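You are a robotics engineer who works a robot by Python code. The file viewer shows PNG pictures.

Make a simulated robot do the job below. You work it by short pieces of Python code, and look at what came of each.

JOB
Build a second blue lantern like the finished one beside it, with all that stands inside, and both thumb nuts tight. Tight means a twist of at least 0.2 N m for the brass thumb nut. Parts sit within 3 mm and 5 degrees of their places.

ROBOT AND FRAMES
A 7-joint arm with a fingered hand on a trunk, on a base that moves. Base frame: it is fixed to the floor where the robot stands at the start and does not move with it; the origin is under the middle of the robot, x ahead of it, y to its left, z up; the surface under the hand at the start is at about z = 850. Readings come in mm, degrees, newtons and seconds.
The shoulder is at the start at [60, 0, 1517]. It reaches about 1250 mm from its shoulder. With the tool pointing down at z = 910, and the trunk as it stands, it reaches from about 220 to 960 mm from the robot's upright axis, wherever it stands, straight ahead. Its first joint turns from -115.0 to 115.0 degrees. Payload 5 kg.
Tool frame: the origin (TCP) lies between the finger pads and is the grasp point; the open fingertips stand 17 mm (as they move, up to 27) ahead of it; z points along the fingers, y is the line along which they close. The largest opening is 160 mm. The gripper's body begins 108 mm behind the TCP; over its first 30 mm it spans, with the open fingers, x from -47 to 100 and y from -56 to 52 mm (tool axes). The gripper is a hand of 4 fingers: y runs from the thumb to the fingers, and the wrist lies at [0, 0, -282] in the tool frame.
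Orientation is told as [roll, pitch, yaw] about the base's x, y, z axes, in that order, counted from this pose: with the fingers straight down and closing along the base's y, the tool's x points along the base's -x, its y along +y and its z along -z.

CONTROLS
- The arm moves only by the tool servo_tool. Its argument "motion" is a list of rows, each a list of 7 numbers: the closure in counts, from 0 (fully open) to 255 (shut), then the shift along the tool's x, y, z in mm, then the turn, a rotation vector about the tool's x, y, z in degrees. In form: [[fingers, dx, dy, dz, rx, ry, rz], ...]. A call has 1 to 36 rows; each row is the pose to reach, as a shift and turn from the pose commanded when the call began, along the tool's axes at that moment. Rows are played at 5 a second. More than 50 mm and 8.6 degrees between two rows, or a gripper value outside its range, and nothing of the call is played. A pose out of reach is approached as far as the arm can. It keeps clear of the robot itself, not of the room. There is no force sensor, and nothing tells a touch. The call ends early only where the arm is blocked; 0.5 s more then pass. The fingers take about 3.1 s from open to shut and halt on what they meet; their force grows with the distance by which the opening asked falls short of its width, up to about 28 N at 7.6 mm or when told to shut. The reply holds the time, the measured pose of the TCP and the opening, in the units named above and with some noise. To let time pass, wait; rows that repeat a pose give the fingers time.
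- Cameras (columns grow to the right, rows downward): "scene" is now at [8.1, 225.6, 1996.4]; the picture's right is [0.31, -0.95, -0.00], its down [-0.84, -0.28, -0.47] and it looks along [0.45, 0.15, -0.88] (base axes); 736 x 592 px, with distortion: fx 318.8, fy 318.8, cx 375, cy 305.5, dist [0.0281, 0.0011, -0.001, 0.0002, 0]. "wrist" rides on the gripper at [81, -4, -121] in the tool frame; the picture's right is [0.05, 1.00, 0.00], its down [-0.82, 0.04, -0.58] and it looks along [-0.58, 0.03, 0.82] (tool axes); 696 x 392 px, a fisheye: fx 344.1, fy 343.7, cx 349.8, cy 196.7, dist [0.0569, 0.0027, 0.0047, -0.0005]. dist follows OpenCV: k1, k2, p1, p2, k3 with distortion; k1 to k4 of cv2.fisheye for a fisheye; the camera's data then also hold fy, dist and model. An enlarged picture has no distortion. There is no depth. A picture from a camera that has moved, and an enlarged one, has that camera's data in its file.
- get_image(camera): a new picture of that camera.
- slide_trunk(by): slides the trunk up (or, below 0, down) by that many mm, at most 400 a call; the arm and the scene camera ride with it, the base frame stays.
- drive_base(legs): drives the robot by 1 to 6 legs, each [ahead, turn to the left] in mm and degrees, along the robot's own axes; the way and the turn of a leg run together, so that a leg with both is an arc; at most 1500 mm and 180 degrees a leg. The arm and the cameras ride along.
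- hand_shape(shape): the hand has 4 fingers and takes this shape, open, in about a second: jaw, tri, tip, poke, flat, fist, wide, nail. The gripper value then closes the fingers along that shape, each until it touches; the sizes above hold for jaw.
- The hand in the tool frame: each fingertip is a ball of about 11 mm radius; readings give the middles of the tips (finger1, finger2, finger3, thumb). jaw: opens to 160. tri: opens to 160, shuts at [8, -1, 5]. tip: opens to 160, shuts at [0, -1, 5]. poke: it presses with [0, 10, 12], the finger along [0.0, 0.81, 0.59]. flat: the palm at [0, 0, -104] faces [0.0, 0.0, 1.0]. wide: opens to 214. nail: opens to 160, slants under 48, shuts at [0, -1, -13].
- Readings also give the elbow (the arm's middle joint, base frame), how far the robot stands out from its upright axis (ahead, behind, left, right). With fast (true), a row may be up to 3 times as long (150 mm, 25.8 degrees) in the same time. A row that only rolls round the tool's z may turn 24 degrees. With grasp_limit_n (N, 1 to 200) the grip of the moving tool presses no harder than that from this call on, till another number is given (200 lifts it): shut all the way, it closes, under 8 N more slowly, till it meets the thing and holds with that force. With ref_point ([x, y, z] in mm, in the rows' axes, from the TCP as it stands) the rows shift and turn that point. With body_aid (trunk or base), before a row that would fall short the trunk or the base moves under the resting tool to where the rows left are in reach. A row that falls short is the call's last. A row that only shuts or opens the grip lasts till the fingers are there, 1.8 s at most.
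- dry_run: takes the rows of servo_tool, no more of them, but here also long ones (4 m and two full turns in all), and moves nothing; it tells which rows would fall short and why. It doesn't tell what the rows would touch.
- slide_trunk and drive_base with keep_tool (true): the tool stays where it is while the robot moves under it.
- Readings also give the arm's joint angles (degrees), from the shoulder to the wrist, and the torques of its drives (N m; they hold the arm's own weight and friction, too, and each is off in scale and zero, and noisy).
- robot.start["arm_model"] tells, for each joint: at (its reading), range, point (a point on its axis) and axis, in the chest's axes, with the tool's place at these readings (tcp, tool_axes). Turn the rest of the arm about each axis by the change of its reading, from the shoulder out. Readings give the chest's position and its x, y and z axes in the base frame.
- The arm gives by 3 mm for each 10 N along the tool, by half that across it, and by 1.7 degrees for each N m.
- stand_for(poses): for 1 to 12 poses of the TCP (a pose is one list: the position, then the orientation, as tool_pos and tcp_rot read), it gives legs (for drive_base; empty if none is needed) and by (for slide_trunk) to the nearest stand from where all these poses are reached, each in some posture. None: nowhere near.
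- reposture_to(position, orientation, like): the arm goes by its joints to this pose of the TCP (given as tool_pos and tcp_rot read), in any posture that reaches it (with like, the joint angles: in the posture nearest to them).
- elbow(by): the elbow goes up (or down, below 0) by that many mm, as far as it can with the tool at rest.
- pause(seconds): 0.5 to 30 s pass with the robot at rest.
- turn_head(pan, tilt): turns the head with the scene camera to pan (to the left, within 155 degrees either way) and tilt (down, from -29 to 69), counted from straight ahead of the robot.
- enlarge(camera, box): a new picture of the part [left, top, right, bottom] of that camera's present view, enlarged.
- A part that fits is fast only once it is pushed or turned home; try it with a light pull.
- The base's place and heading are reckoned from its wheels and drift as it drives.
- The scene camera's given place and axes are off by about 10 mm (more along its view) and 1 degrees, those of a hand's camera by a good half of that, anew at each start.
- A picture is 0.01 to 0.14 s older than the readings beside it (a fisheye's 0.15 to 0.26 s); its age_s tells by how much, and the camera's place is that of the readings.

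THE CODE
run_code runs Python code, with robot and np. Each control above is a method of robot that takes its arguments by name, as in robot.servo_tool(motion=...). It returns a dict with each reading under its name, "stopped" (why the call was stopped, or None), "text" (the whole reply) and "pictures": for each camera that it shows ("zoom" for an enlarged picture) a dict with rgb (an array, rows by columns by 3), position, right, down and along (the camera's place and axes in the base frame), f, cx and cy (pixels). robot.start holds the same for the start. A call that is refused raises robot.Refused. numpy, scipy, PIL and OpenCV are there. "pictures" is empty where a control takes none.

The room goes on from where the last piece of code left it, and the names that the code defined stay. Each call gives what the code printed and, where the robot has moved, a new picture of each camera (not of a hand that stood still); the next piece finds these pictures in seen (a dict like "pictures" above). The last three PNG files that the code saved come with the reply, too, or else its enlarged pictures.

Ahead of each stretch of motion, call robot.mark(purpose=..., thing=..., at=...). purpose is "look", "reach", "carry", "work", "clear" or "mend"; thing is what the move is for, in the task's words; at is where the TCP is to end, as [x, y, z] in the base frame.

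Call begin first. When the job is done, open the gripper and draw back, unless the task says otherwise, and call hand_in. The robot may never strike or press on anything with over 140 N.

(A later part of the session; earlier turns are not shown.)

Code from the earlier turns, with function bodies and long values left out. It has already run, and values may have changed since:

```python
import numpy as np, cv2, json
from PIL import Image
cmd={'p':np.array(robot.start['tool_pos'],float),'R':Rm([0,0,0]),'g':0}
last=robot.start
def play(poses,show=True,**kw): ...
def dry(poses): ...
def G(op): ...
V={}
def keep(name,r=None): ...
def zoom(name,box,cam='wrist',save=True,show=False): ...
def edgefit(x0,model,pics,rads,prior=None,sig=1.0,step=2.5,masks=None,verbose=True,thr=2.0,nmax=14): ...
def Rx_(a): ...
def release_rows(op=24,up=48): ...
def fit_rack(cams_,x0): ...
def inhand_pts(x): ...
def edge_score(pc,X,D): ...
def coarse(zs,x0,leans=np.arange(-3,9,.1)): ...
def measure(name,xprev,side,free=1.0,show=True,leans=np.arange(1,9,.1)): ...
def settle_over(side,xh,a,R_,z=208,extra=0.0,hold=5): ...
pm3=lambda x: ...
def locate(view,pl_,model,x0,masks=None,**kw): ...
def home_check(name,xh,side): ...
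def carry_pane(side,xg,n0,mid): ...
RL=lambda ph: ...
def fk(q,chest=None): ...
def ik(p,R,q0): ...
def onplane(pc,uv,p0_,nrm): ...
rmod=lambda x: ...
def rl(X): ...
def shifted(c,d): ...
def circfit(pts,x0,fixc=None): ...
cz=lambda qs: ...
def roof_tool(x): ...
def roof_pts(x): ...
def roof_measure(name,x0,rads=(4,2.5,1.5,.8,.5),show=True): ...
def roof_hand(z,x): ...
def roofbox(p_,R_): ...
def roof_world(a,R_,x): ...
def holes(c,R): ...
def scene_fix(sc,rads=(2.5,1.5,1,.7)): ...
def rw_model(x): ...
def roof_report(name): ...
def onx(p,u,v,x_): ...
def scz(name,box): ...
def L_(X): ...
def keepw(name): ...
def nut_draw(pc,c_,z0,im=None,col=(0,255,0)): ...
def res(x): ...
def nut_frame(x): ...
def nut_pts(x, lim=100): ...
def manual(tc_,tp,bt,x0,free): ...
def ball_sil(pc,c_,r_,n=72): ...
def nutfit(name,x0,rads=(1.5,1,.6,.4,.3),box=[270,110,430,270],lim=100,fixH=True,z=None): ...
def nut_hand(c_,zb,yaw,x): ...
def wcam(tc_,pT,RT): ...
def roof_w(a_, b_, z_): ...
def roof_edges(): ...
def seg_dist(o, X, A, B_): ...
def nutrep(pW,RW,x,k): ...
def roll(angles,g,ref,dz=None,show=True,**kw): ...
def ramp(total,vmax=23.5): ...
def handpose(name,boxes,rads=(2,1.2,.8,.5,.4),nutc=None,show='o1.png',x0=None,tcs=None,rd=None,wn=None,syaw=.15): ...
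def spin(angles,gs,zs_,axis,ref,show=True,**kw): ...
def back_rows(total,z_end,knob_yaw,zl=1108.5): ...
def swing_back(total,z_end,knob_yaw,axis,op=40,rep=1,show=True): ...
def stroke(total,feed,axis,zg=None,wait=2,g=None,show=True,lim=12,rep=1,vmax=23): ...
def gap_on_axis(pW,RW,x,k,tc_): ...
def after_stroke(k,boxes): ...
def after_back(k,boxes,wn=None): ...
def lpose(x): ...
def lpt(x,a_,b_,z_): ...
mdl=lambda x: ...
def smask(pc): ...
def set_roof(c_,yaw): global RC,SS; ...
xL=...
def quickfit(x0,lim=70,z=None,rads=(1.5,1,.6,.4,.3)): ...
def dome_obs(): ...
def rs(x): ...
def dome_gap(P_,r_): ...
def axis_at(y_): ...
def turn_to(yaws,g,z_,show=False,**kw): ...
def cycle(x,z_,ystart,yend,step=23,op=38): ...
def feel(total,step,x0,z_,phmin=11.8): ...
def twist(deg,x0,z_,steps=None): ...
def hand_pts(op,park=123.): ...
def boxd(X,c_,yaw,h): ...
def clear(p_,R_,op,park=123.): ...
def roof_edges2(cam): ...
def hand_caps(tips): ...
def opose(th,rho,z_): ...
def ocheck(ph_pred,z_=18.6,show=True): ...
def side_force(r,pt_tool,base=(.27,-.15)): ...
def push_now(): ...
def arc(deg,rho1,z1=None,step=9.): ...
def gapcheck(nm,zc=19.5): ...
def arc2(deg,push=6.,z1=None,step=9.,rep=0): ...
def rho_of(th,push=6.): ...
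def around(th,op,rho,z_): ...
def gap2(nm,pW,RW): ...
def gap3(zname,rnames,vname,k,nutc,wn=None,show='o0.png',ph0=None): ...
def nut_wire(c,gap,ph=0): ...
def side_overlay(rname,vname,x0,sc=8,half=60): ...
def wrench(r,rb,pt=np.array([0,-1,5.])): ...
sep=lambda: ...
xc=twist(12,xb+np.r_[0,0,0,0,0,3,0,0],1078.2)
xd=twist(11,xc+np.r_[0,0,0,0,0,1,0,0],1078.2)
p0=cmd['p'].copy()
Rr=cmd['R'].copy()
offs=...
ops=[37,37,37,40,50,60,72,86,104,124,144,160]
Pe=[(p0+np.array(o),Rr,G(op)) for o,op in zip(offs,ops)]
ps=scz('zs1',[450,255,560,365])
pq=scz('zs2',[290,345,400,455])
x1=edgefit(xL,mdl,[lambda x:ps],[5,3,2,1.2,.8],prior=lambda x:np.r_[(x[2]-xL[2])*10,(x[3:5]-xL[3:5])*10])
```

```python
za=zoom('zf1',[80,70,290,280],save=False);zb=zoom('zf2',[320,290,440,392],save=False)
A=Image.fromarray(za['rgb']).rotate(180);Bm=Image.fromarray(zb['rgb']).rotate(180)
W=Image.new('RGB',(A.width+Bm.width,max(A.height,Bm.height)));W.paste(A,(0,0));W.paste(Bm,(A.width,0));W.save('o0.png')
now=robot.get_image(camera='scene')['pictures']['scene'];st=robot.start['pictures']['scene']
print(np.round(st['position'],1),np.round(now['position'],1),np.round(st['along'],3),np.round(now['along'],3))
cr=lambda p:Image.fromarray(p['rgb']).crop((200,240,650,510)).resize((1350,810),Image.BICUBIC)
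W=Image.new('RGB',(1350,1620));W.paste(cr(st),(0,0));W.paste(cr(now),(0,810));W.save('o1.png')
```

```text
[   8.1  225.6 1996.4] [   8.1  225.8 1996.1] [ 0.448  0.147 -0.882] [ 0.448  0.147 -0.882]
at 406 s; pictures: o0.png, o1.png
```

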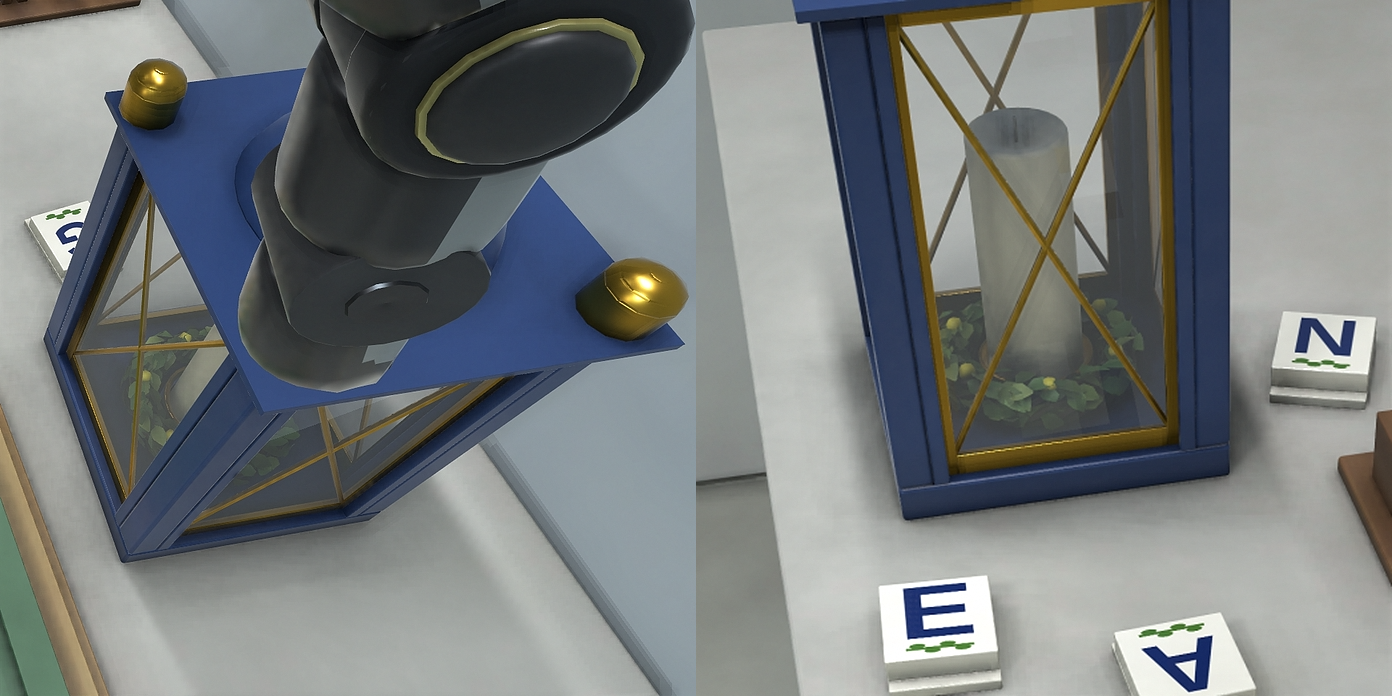

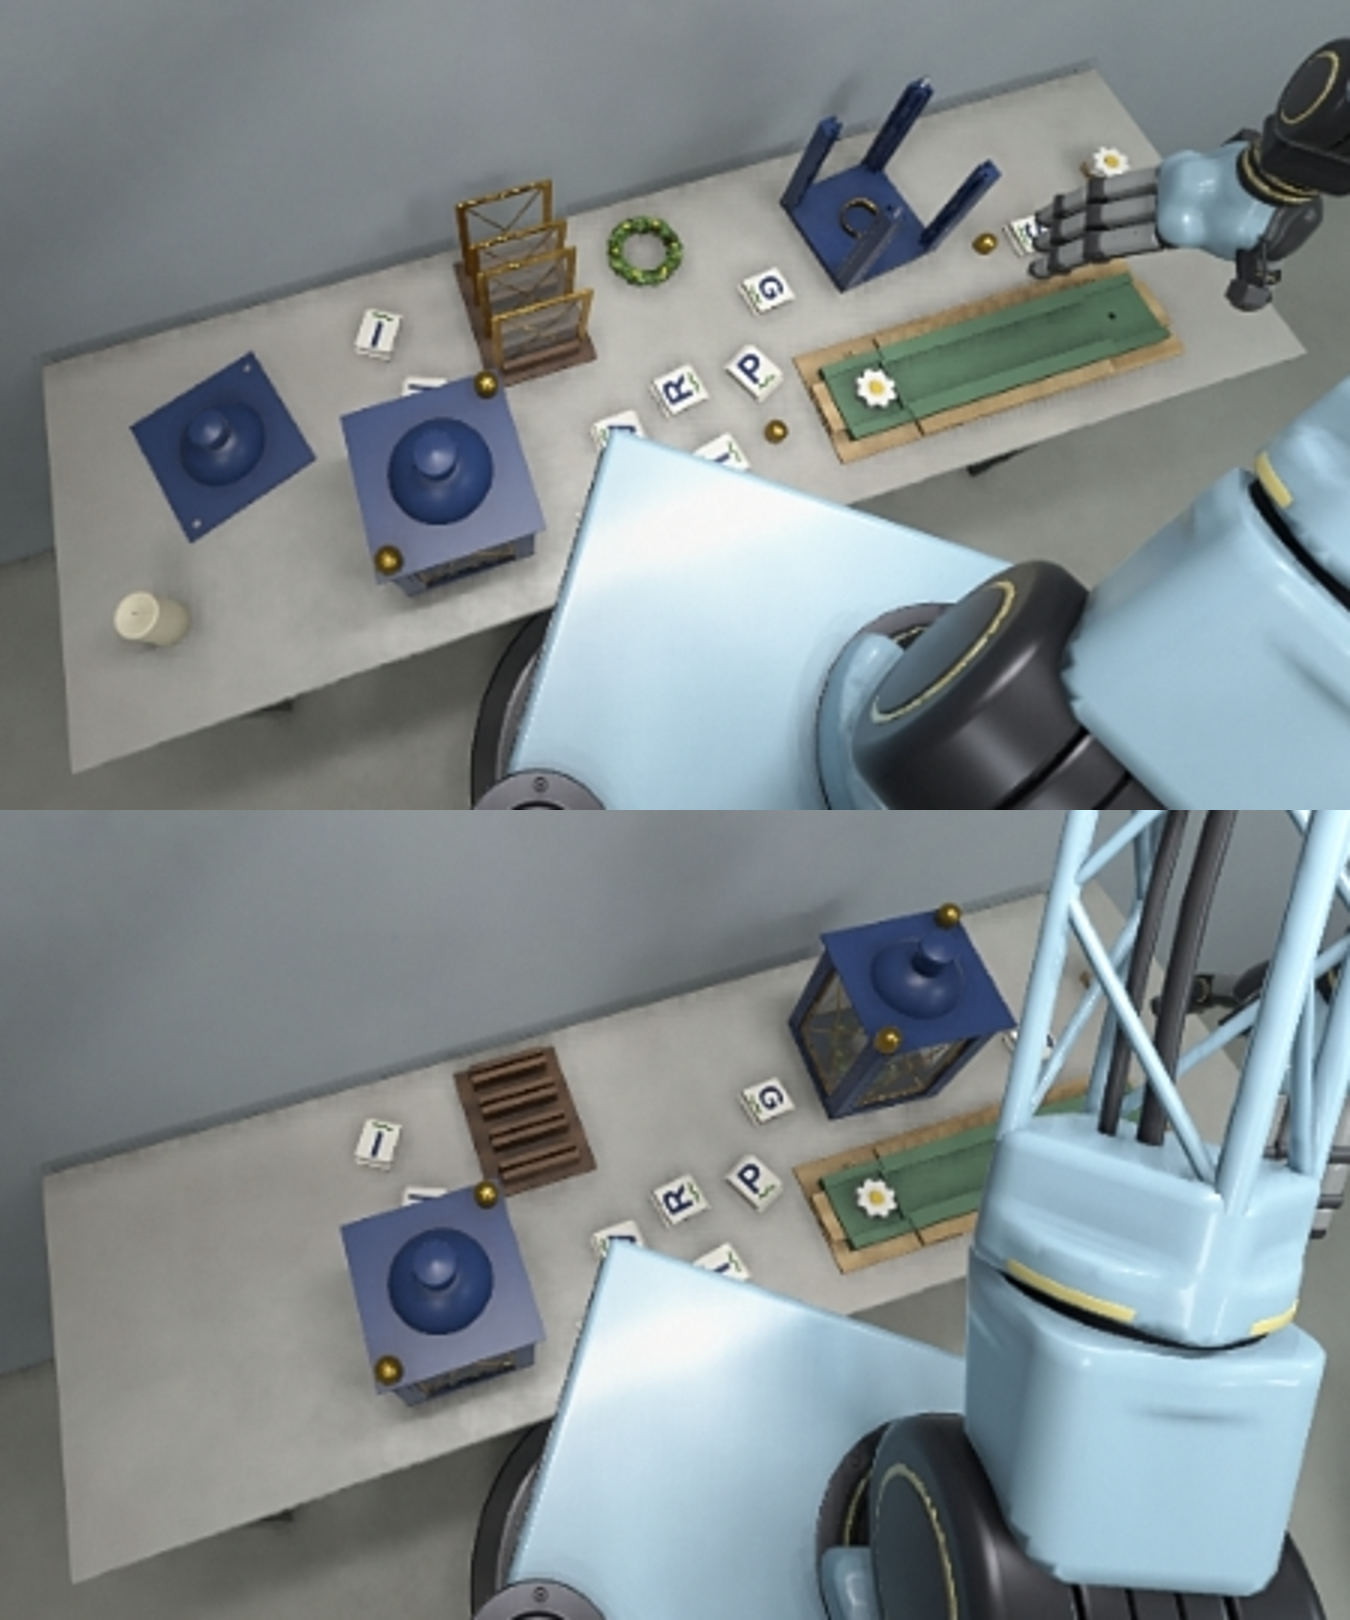

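Request:
hand_in()

```text
Handed in.
```

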